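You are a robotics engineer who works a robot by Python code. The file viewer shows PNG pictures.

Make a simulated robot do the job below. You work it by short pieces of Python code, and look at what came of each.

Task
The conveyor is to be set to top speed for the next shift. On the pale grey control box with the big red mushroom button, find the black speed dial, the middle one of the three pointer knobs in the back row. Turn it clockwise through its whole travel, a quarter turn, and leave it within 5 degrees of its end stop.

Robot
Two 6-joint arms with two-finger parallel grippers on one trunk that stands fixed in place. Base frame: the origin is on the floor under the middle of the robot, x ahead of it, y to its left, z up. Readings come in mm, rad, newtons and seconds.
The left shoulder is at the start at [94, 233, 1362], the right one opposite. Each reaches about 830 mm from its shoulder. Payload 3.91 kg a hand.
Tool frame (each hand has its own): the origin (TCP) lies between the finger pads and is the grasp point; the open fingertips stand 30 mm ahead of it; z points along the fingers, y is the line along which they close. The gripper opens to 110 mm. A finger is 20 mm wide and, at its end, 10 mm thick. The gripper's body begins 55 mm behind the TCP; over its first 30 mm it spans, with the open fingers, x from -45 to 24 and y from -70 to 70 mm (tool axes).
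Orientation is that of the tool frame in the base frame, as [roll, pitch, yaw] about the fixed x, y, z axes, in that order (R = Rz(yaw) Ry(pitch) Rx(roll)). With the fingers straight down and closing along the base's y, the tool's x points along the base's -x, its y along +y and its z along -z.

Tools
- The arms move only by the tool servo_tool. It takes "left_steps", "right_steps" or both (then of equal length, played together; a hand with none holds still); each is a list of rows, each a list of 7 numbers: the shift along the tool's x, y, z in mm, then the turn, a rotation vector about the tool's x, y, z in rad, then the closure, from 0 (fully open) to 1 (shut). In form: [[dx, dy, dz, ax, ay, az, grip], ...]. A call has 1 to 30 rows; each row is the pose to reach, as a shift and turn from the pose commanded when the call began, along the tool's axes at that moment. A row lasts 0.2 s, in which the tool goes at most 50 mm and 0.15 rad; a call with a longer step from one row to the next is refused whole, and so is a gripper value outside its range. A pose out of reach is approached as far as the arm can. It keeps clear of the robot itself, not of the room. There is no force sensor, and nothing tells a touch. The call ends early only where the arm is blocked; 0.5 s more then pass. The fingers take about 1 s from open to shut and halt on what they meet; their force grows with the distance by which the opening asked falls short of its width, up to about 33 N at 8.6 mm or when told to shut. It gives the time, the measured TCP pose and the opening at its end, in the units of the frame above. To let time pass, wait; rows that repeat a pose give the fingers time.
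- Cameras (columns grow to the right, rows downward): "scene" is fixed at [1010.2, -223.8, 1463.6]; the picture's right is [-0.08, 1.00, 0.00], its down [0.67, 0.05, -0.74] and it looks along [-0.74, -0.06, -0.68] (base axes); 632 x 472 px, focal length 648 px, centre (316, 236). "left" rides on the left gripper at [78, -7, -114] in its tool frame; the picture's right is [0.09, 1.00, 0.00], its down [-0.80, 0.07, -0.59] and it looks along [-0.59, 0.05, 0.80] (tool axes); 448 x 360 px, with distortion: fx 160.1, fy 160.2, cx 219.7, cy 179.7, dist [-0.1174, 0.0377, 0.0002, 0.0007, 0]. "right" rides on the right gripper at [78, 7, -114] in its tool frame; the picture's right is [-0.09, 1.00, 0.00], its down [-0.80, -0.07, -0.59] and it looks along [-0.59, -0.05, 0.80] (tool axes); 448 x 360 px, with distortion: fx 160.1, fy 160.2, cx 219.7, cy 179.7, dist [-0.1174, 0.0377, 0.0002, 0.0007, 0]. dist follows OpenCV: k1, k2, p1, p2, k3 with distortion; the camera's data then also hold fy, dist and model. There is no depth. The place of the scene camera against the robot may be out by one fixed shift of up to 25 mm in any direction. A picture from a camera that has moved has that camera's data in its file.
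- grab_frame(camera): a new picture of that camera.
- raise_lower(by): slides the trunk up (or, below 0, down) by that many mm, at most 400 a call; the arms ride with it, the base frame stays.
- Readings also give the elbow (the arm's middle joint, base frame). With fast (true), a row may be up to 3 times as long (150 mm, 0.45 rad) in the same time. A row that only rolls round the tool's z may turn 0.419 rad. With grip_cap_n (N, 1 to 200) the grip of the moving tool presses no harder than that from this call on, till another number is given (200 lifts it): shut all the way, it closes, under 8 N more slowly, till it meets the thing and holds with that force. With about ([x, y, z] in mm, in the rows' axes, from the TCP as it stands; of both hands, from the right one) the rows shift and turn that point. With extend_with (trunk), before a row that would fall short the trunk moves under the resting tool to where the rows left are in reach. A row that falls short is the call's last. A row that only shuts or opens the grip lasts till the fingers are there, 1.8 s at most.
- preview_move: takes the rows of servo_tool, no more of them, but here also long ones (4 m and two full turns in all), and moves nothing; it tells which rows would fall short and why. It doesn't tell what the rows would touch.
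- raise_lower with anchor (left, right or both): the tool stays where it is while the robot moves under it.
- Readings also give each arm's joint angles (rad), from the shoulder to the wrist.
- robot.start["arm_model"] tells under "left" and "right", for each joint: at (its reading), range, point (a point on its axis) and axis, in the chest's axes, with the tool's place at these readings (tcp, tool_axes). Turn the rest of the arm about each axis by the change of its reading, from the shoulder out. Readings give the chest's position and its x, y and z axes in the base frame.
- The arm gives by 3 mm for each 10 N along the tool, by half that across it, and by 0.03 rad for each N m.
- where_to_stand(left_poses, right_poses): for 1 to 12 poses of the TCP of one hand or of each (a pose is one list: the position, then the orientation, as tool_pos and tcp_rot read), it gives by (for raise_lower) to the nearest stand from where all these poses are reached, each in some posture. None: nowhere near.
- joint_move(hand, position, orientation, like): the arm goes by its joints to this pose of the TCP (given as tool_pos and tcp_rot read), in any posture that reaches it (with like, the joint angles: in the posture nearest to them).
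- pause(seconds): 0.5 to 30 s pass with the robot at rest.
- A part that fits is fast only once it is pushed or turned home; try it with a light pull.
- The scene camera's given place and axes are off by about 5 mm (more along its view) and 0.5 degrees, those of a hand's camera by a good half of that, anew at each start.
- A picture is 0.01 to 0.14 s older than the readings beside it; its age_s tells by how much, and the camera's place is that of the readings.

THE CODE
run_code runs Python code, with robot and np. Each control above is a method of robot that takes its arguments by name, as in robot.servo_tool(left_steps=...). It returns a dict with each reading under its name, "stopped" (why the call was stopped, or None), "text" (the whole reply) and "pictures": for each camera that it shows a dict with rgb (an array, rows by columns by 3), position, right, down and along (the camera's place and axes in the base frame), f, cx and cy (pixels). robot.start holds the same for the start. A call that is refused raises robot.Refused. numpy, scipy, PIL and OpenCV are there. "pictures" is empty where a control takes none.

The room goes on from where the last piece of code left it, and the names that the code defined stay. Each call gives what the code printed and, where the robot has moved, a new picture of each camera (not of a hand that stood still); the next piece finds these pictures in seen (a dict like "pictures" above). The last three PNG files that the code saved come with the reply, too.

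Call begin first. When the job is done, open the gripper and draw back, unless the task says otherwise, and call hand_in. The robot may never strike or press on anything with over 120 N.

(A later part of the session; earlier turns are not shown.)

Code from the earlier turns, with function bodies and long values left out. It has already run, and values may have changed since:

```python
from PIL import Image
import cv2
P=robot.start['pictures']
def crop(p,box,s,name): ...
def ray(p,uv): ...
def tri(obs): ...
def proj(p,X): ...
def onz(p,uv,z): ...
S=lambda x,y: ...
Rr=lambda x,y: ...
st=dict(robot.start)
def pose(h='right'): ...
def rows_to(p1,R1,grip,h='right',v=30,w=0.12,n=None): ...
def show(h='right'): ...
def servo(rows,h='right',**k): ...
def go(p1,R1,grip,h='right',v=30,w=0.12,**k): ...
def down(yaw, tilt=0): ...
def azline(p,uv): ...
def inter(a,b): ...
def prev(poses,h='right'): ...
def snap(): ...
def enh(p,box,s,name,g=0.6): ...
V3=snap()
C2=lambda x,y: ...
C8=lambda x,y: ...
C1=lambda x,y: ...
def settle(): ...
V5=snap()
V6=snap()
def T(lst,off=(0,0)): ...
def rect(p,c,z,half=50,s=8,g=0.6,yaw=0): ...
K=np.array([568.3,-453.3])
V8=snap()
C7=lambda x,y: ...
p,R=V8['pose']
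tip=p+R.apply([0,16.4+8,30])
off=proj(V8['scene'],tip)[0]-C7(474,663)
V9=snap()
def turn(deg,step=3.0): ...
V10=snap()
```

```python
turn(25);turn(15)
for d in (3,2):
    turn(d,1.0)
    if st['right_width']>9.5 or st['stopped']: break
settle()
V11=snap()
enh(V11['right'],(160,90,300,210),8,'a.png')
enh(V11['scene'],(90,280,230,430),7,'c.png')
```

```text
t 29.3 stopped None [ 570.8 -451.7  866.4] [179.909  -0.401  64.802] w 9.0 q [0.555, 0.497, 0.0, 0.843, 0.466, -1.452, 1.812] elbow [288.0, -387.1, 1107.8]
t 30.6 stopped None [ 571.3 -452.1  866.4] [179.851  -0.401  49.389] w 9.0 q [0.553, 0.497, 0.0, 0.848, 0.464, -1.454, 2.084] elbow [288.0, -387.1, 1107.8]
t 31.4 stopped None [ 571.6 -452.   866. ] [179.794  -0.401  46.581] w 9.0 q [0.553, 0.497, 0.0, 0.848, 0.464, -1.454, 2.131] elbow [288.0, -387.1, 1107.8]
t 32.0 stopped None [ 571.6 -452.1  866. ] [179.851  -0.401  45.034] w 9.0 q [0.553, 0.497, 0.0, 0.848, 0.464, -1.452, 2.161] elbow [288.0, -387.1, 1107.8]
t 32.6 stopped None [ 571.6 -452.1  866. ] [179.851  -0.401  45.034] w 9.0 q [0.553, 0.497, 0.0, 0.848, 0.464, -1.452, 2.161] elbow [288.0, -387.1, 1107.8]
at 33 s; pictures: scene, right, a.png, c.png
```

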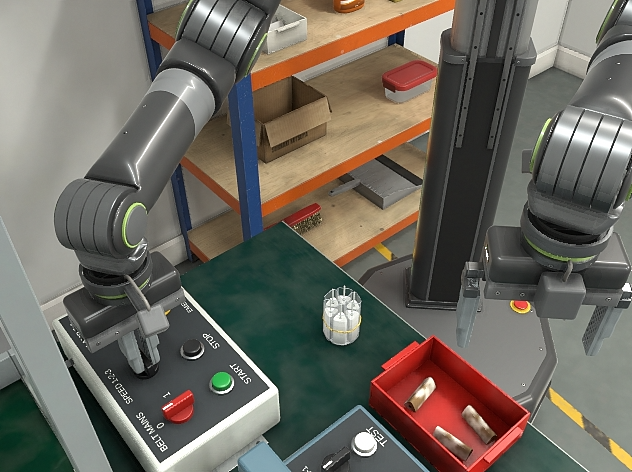

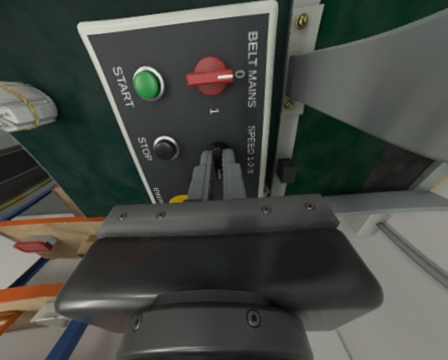

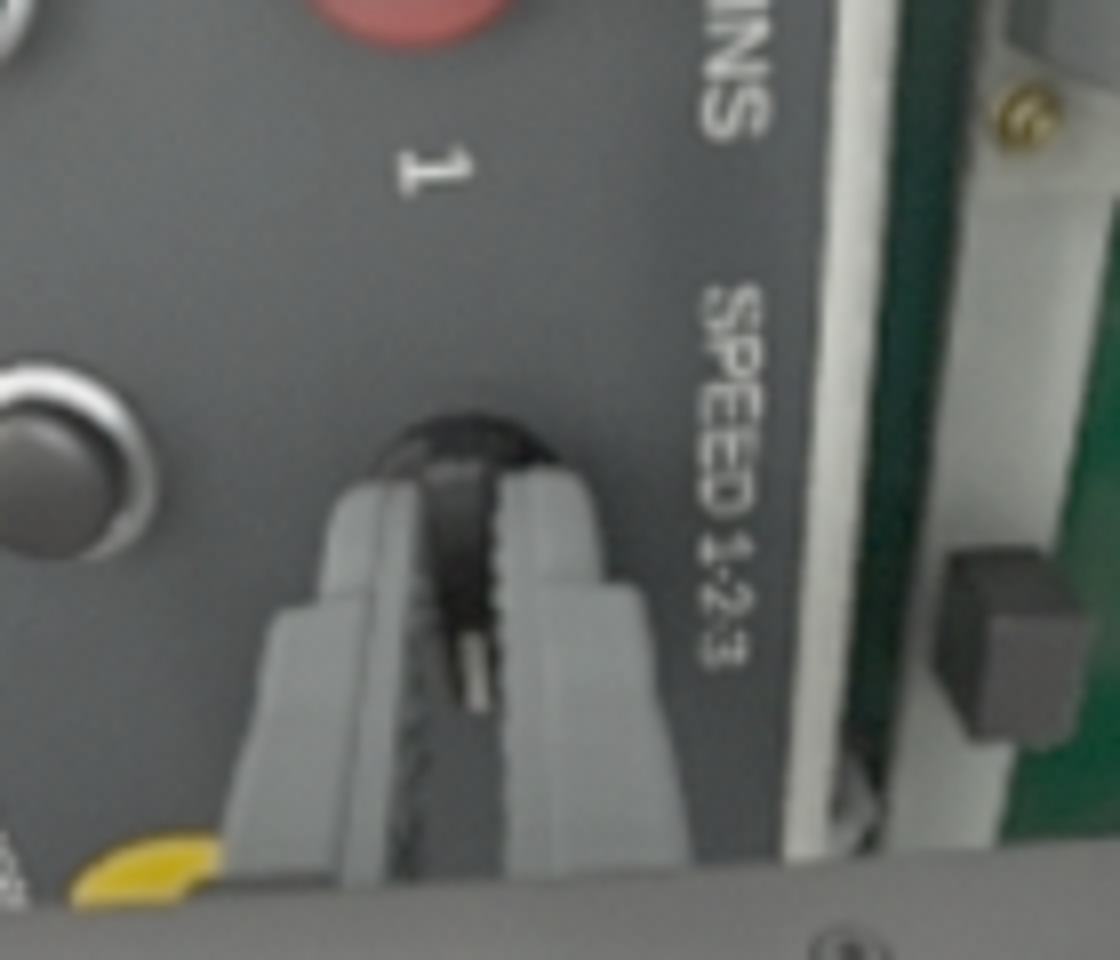

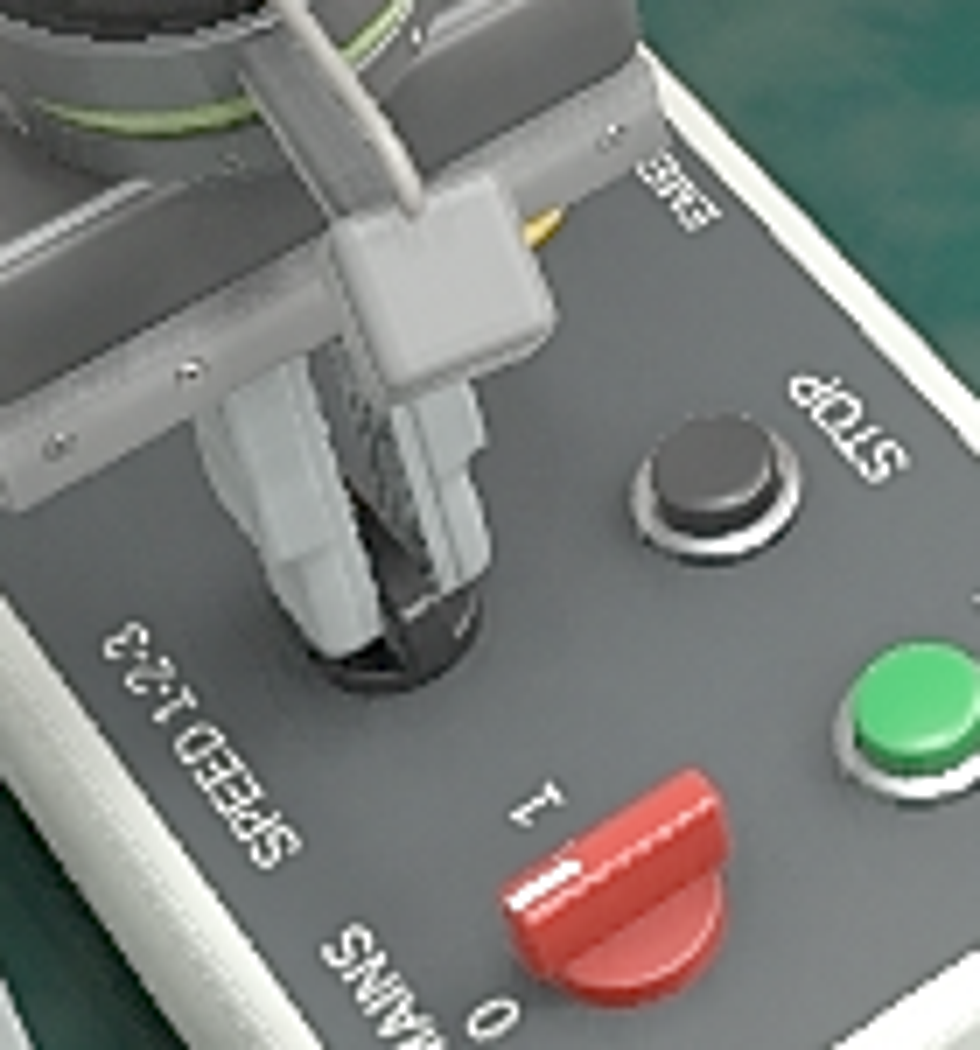

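```python
for i in range(3):
    turn(1.0,0.5)
    if st['right_width']>9.25 or st['stopped']: break
settle()
V12=snap()
enh(V12['right'],(160,90,300,210),8,'a.png')
```

```text
t 33.3 stopped None [ 571.5 -452.1  866. ] [179.851  -0.458  44.29 ] w 9.2 q [0.55, 0.497, 0.0, 0.857, 0.463, -1.456, 2.175] elbow [284.8, -387.9, 1109.4]
t 33.9 stopped None [ 571.5 -452.1  866. ] [179.794  -0.458  43.373] w 9.3 q [0.553, 0.496, 0.0, 0.852, 0.463, -1.454, 2.189] elbow [286.9, -387.6, 1110.0]
t 34.5 stopped None [ 571.5 -452.1  866. ] [179.851  -0.458  43.373] w 9.3 q [0.553, 0.496, 0.0, 0.852, 0.463, -1.454, 2.189] elbow [286.9, -387.6, 1110.0]
at 34 s; pictures: scene, a.png
```

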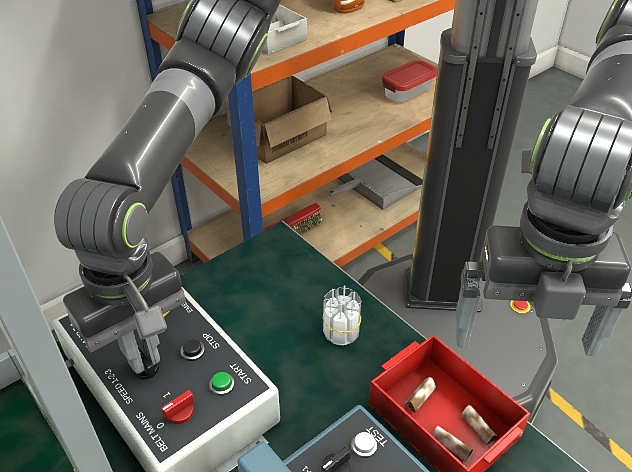

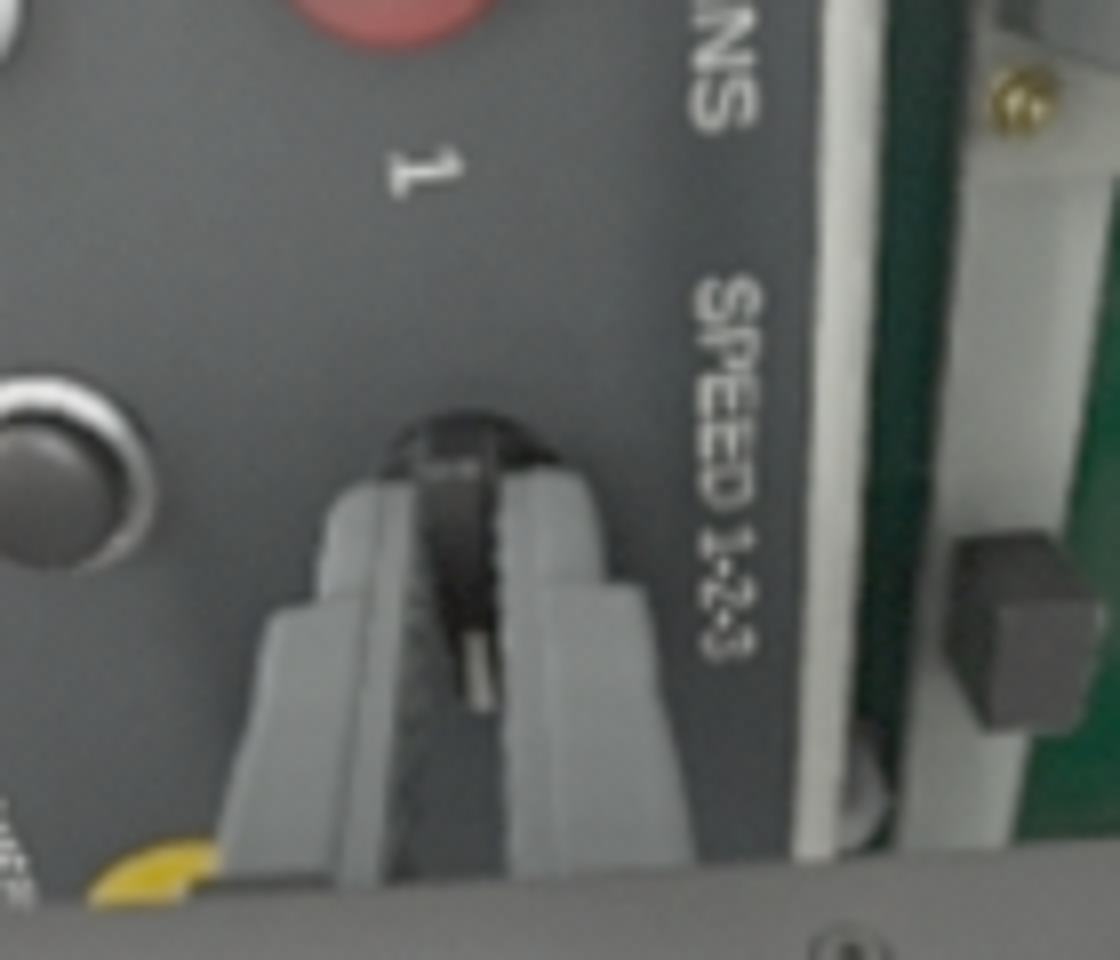

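```python
turn(-1.0,0.5)
servo([[0,0,0,0,0,0,0.74]]);settle()
assert st['right_width']>22
servo([[0,0,-8*i,0,0,0,0.74] for i in range(1,6)]);settle()
servo([[0,0,0,0,0,0,0.5]]);settle()
V13=snap()
enh(V13['right'],(160,70,300,190),8,'a.png')
ims=[rect(V['right'],(568,-453),845,130,4,yaw=-135) for V in (V13,)]
Image.fromarray(ims[0]).save('b.png')
enh(V13['scene'],(90,280,230,430),7,'c.png')
```

```text
t 35.0 stopped None [ 571.5 -452.1  866. ] [179.966  -0.458  43.946] w 9.2 q [0.553, 0.496, 0.0, 0.85, 0.463, -1.454, 2.18] elbow [286.9, -387.6, 1110.0]
t 36.1 stopped None [ 567.6 -452.3  864.9] [-179.622    0.      43.545] w 28.0 q [0.553, 0.496, 0.0, 0.843, 0.459, -1.457, 2.185] elbow [286.1, -385.1, 1110.8]
t 36.7 stopped None [ 567.4 -452.4  865.1] [-179.622    0.      43.43 ] w 28.0 q [0.553, 0.496, 0.0, 0.843, 0.459, -1.459, 2.187] elbow [284.0, -385.6, 1111.0]
t 38.1 stopped None [ 569.4 -452.2  905.1] [-179.737    0.      43.43 ] w 28.0 q [0.539, 0.529, 0.0, 0.99, 0.487, -1.585, 2.231] elbow [278.0, -396.9, 1108.6]
t 38.7 stopped None [ 569.4 -452.3  905. ] [-179.622    0.      43.43 ] w 28.0 q [0.541, 0.529, 0.0, 0.99, 0.487, -1.585, 2.231] elbow [278.0, -396.9, 1108.6]
t 39.4 stopped None [ 569.2 -451.8  905.1] [-179.622    0.      43.43 ] w 55.5 q [0.539, 0.529, 0.0, 0.991, 0.487, -1.588, 2.232] elbow [278.0, -396.9, 1108.6]
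t 40.0 stopped None [ 569.1 -451.7  905. ] [-179.68     0.057   43.487] w 55.5 q [0.539, 0.529, 0.0, 0.991, 0.487, -1.587, 2.232] elbow [278.0, -396.9, 1108.6]
at 40 s; pictures: scene, right, a.png, b.png, c.png
```

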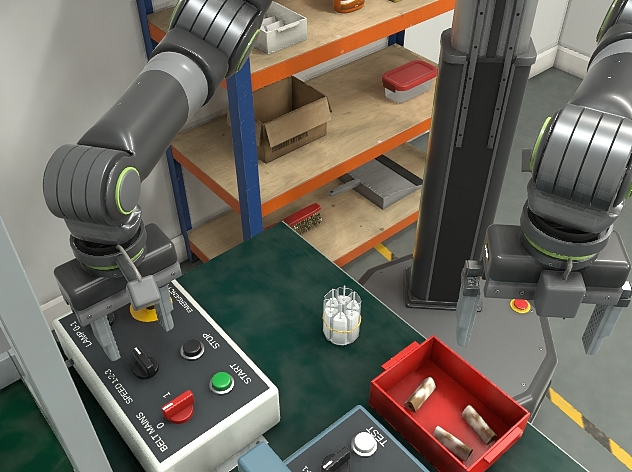

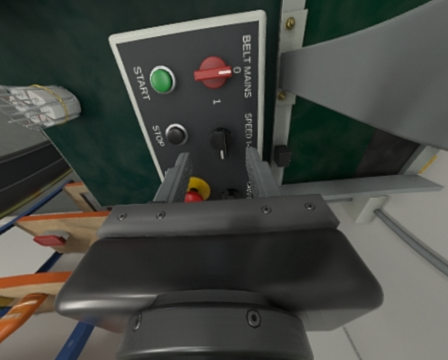

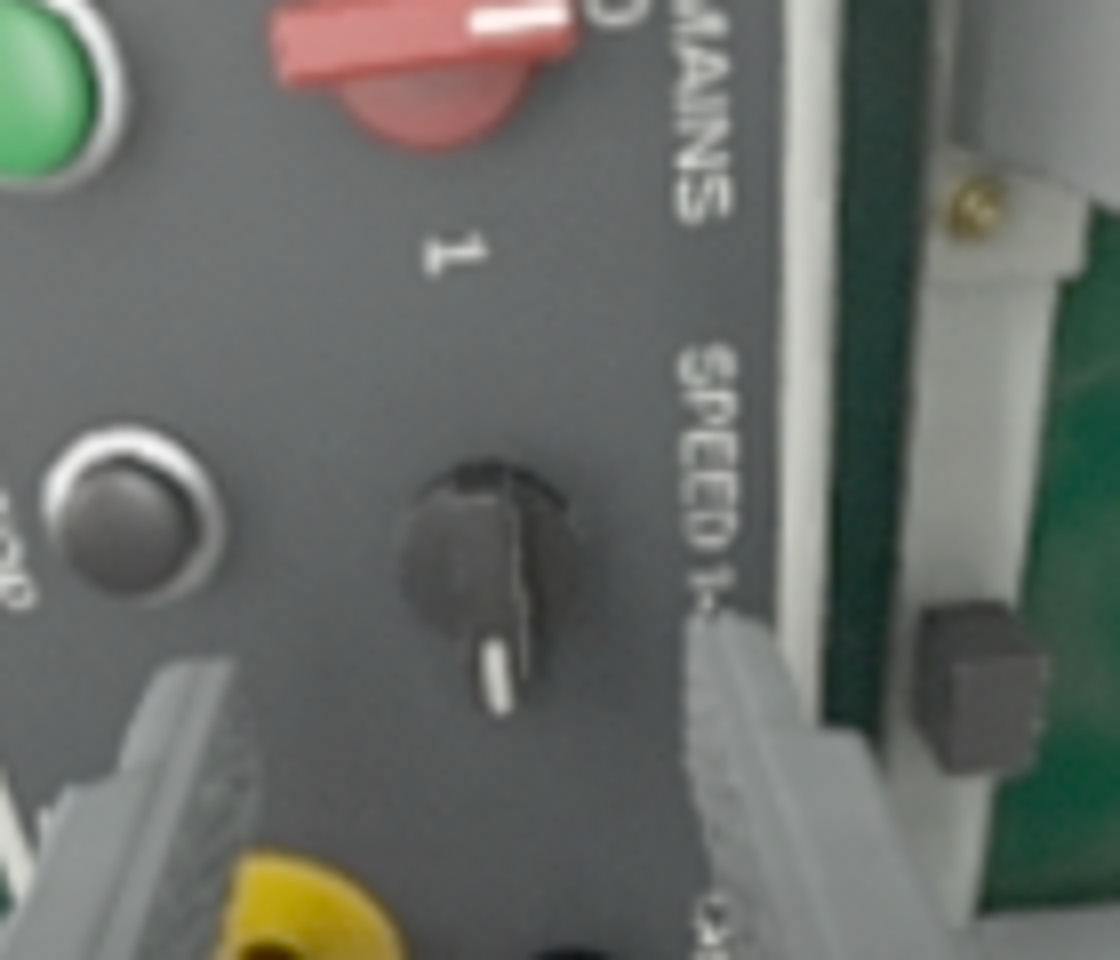

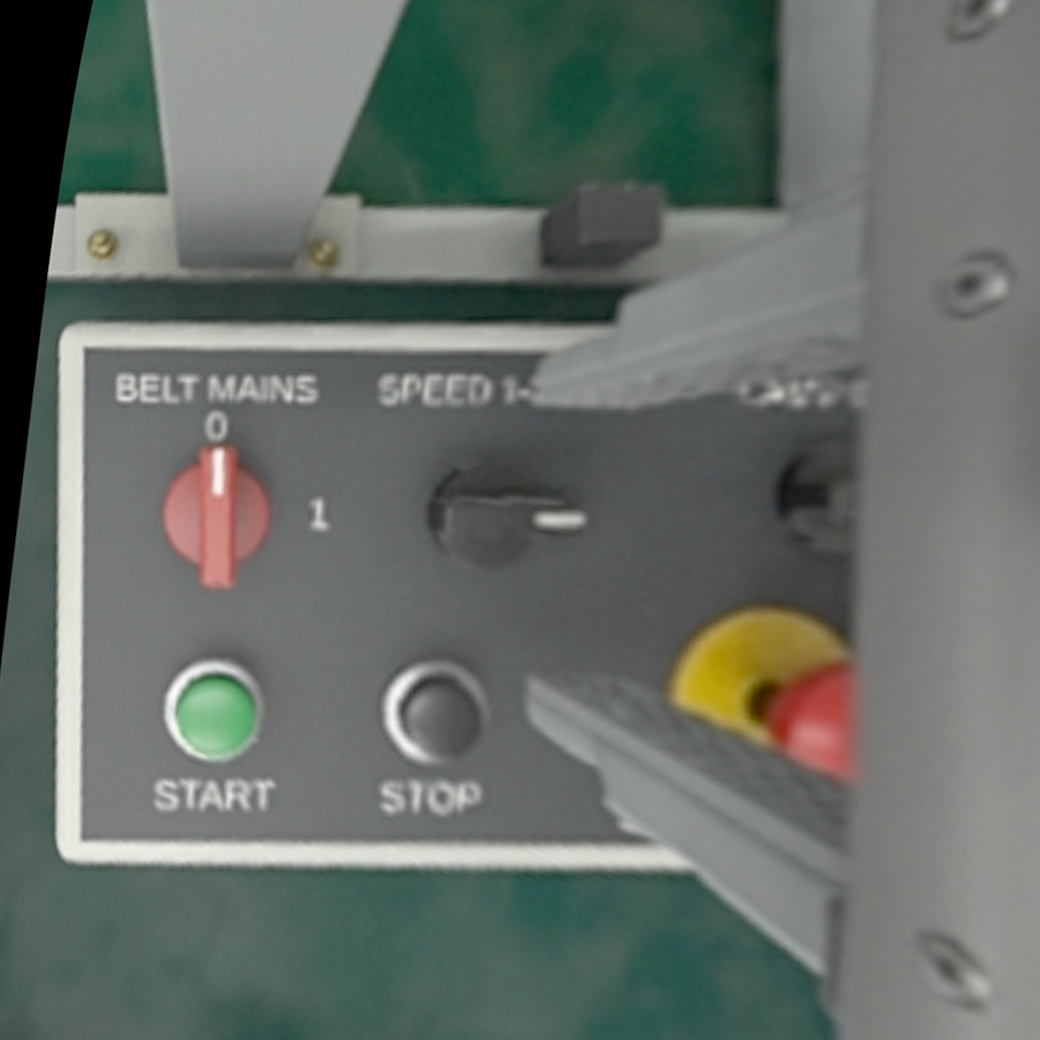

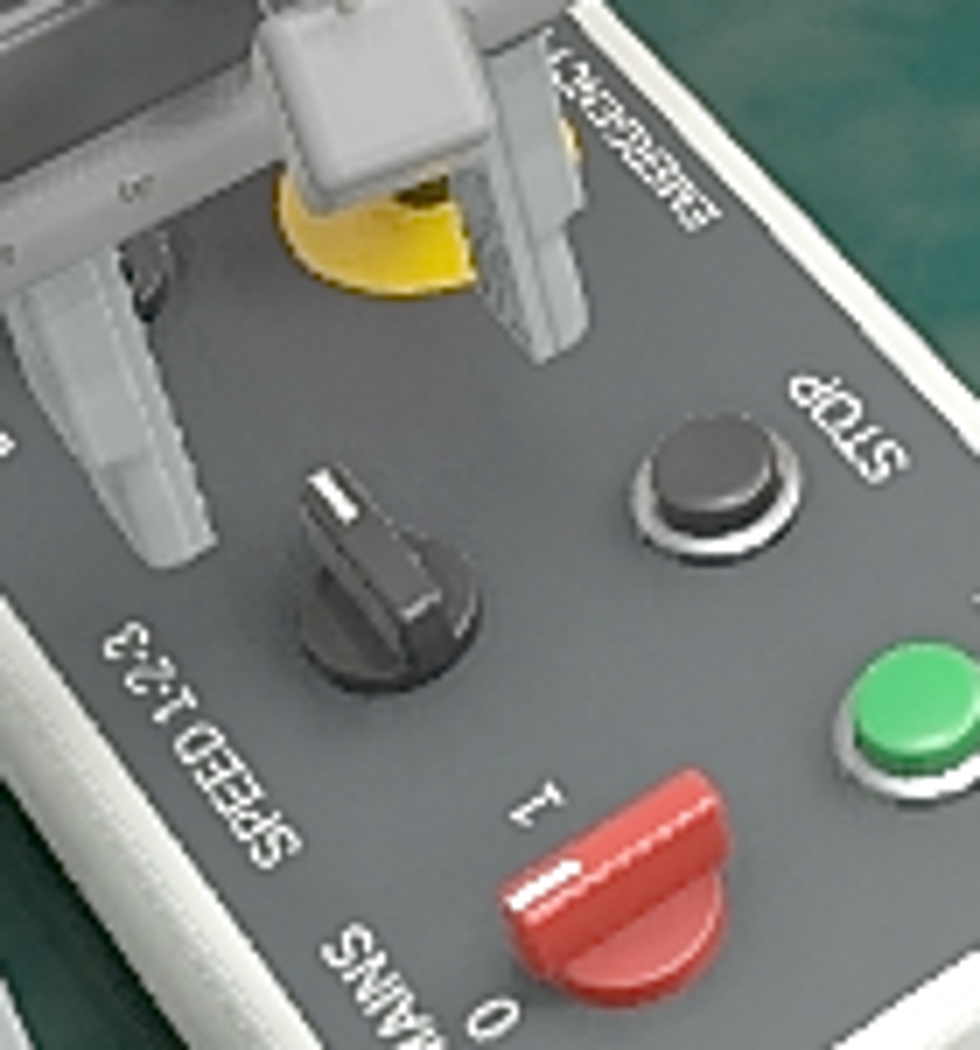

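```python
go([560,-447,935],down(-135),0.5,v=15)
go([520,-420,965],down(-45),0.5,w=0.15)
go([400,-440,1060],down(0),0.0)
st.update(robot.pause(seconds=3));show()
V14=snap()
def markang(p):
    im=rect(p,(568,-453),846,22,10,g=1).astype(float).mean(2)
    m=(im>0.55*im.max()+0.45*np.median(im)).astype(np.uint8)
    n,lab,stt,cen=cv2.connectedComponentsWithStats(m)
    c=[i for i in range(1,n) if stt[i,4]>500]
    i=min(c,key=lambda i:np.hypot(*(cen[i]-220)))
    y,x=np.nonzero(lab==i);w,v=np.linalg.eigh(np.cov(x,-y));d=v[:,1]
    if d@np.array([cen[i][0]-220,220-cen[i][1]])<0:d=-d
    return round(float(np.degrees(np.arctan2(d[1],d[0]))),1),stt[i,4]
for n,V in [('before',V3),('before',V5),('before',V6),('after',V13)]:print(n,markang(V['right']))
a=rect(P['scene'],(563,-459),850,130,3,yaw=-135);b=rect(V14['scene'],(563,-459),850,130,3,yaw=-135)
Image.fromarray(np.hstack([a,b])).save('a.png')
```

```text
t 41.1 stopped None [ 557.9 -446.5  936.4] [179.851   0.     44.805] w 55.5 q [0.499, 0.559, 0.0, 1.157, 0.52, -1.693, 2.265] elbow [265.0, -408.2, 1108.0]
t 43.8 stopped None [ 520.  -419.4  963.7] [-179.966    0.172  135.161] w 55.5 q [0.391, 0.572, 0.0, 1.452, 0.565, -1.847, 0.815] elbow [231.0, -416.3, 1094.1]
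t 45.7 stopped None [ 399.5 -443.6 1061.3] [-179.966    0.172  179.966] w 109.7 q [0.12, 1.004, 0.0, 1.983, 1.082, -1.892, 0.394] elbow [132.6, -529.0, 1171.9]
t 48.7 stopped None [ 401.2 -442.5 1060.7] [179.909   0.057 179.966] w 109.7 q [0.12, 1.004, 0.0, 1.981, 1.084, -1.892, 0.394] elbow [132.6, -529.0, 1171.9]
before (-46.6, np.int32(2781))
before (-46.3, np.int32(2646))
before (-43.8, np.int32(2518))
after (-134.8, np.int32(2447))
at 49 s; pictures: scene, right, a.png
```

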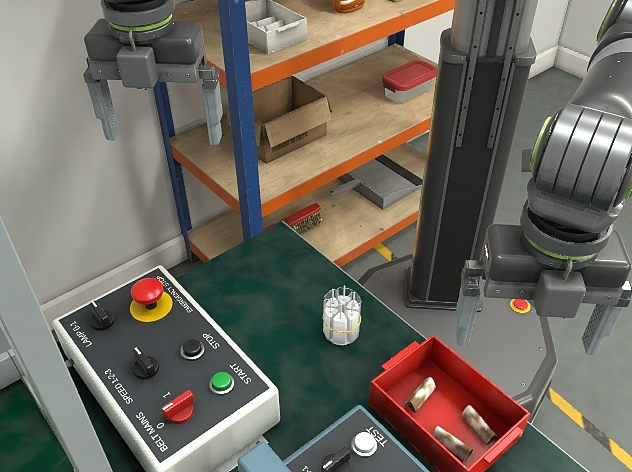

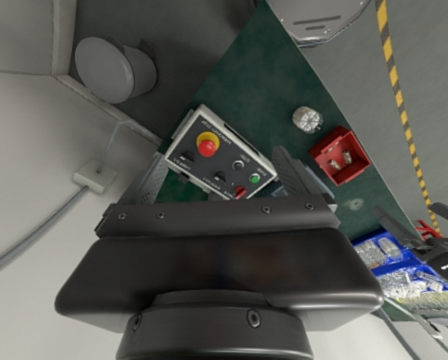

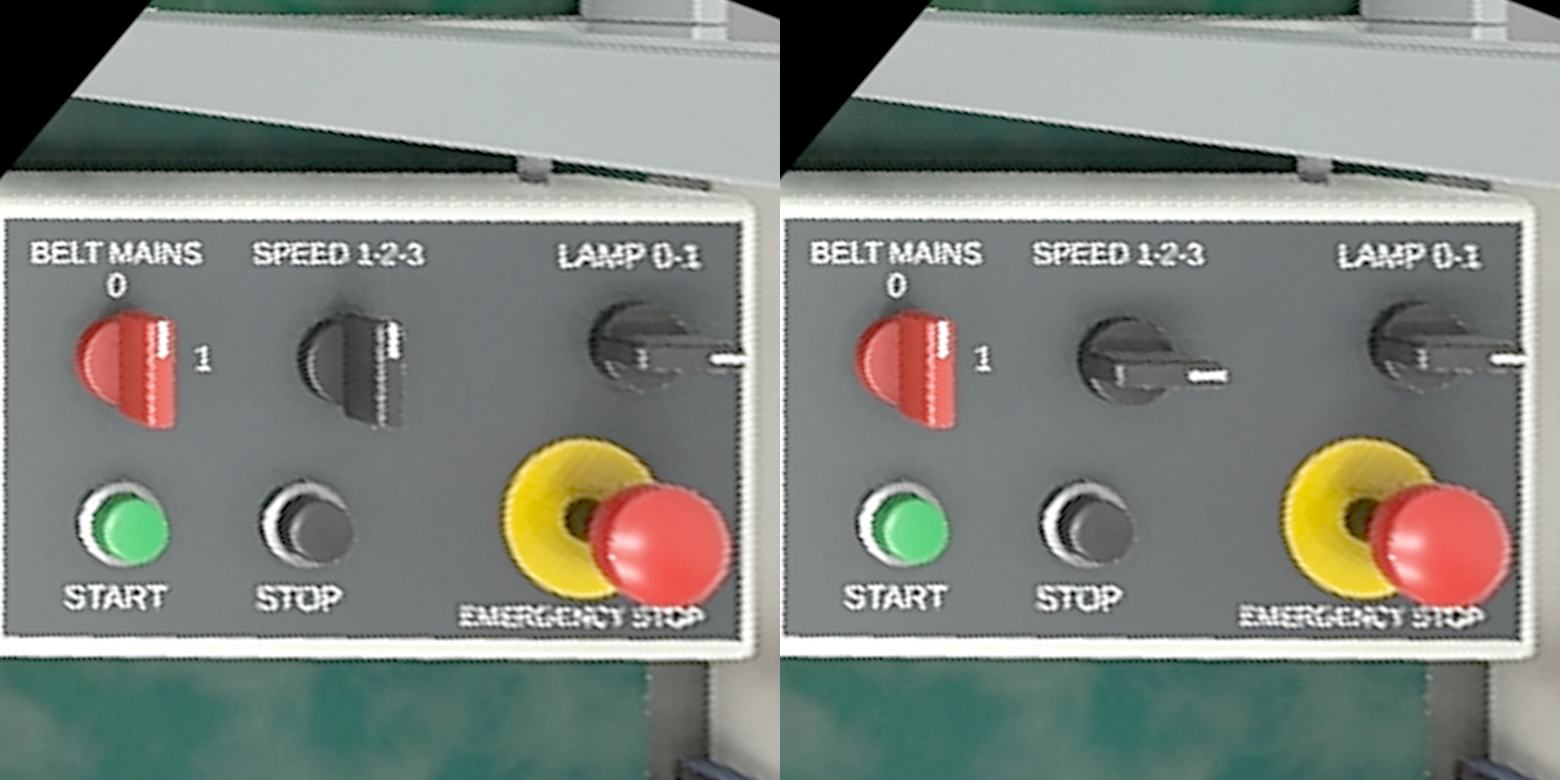

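Request:
hand_in()

```text
Handed in.
```

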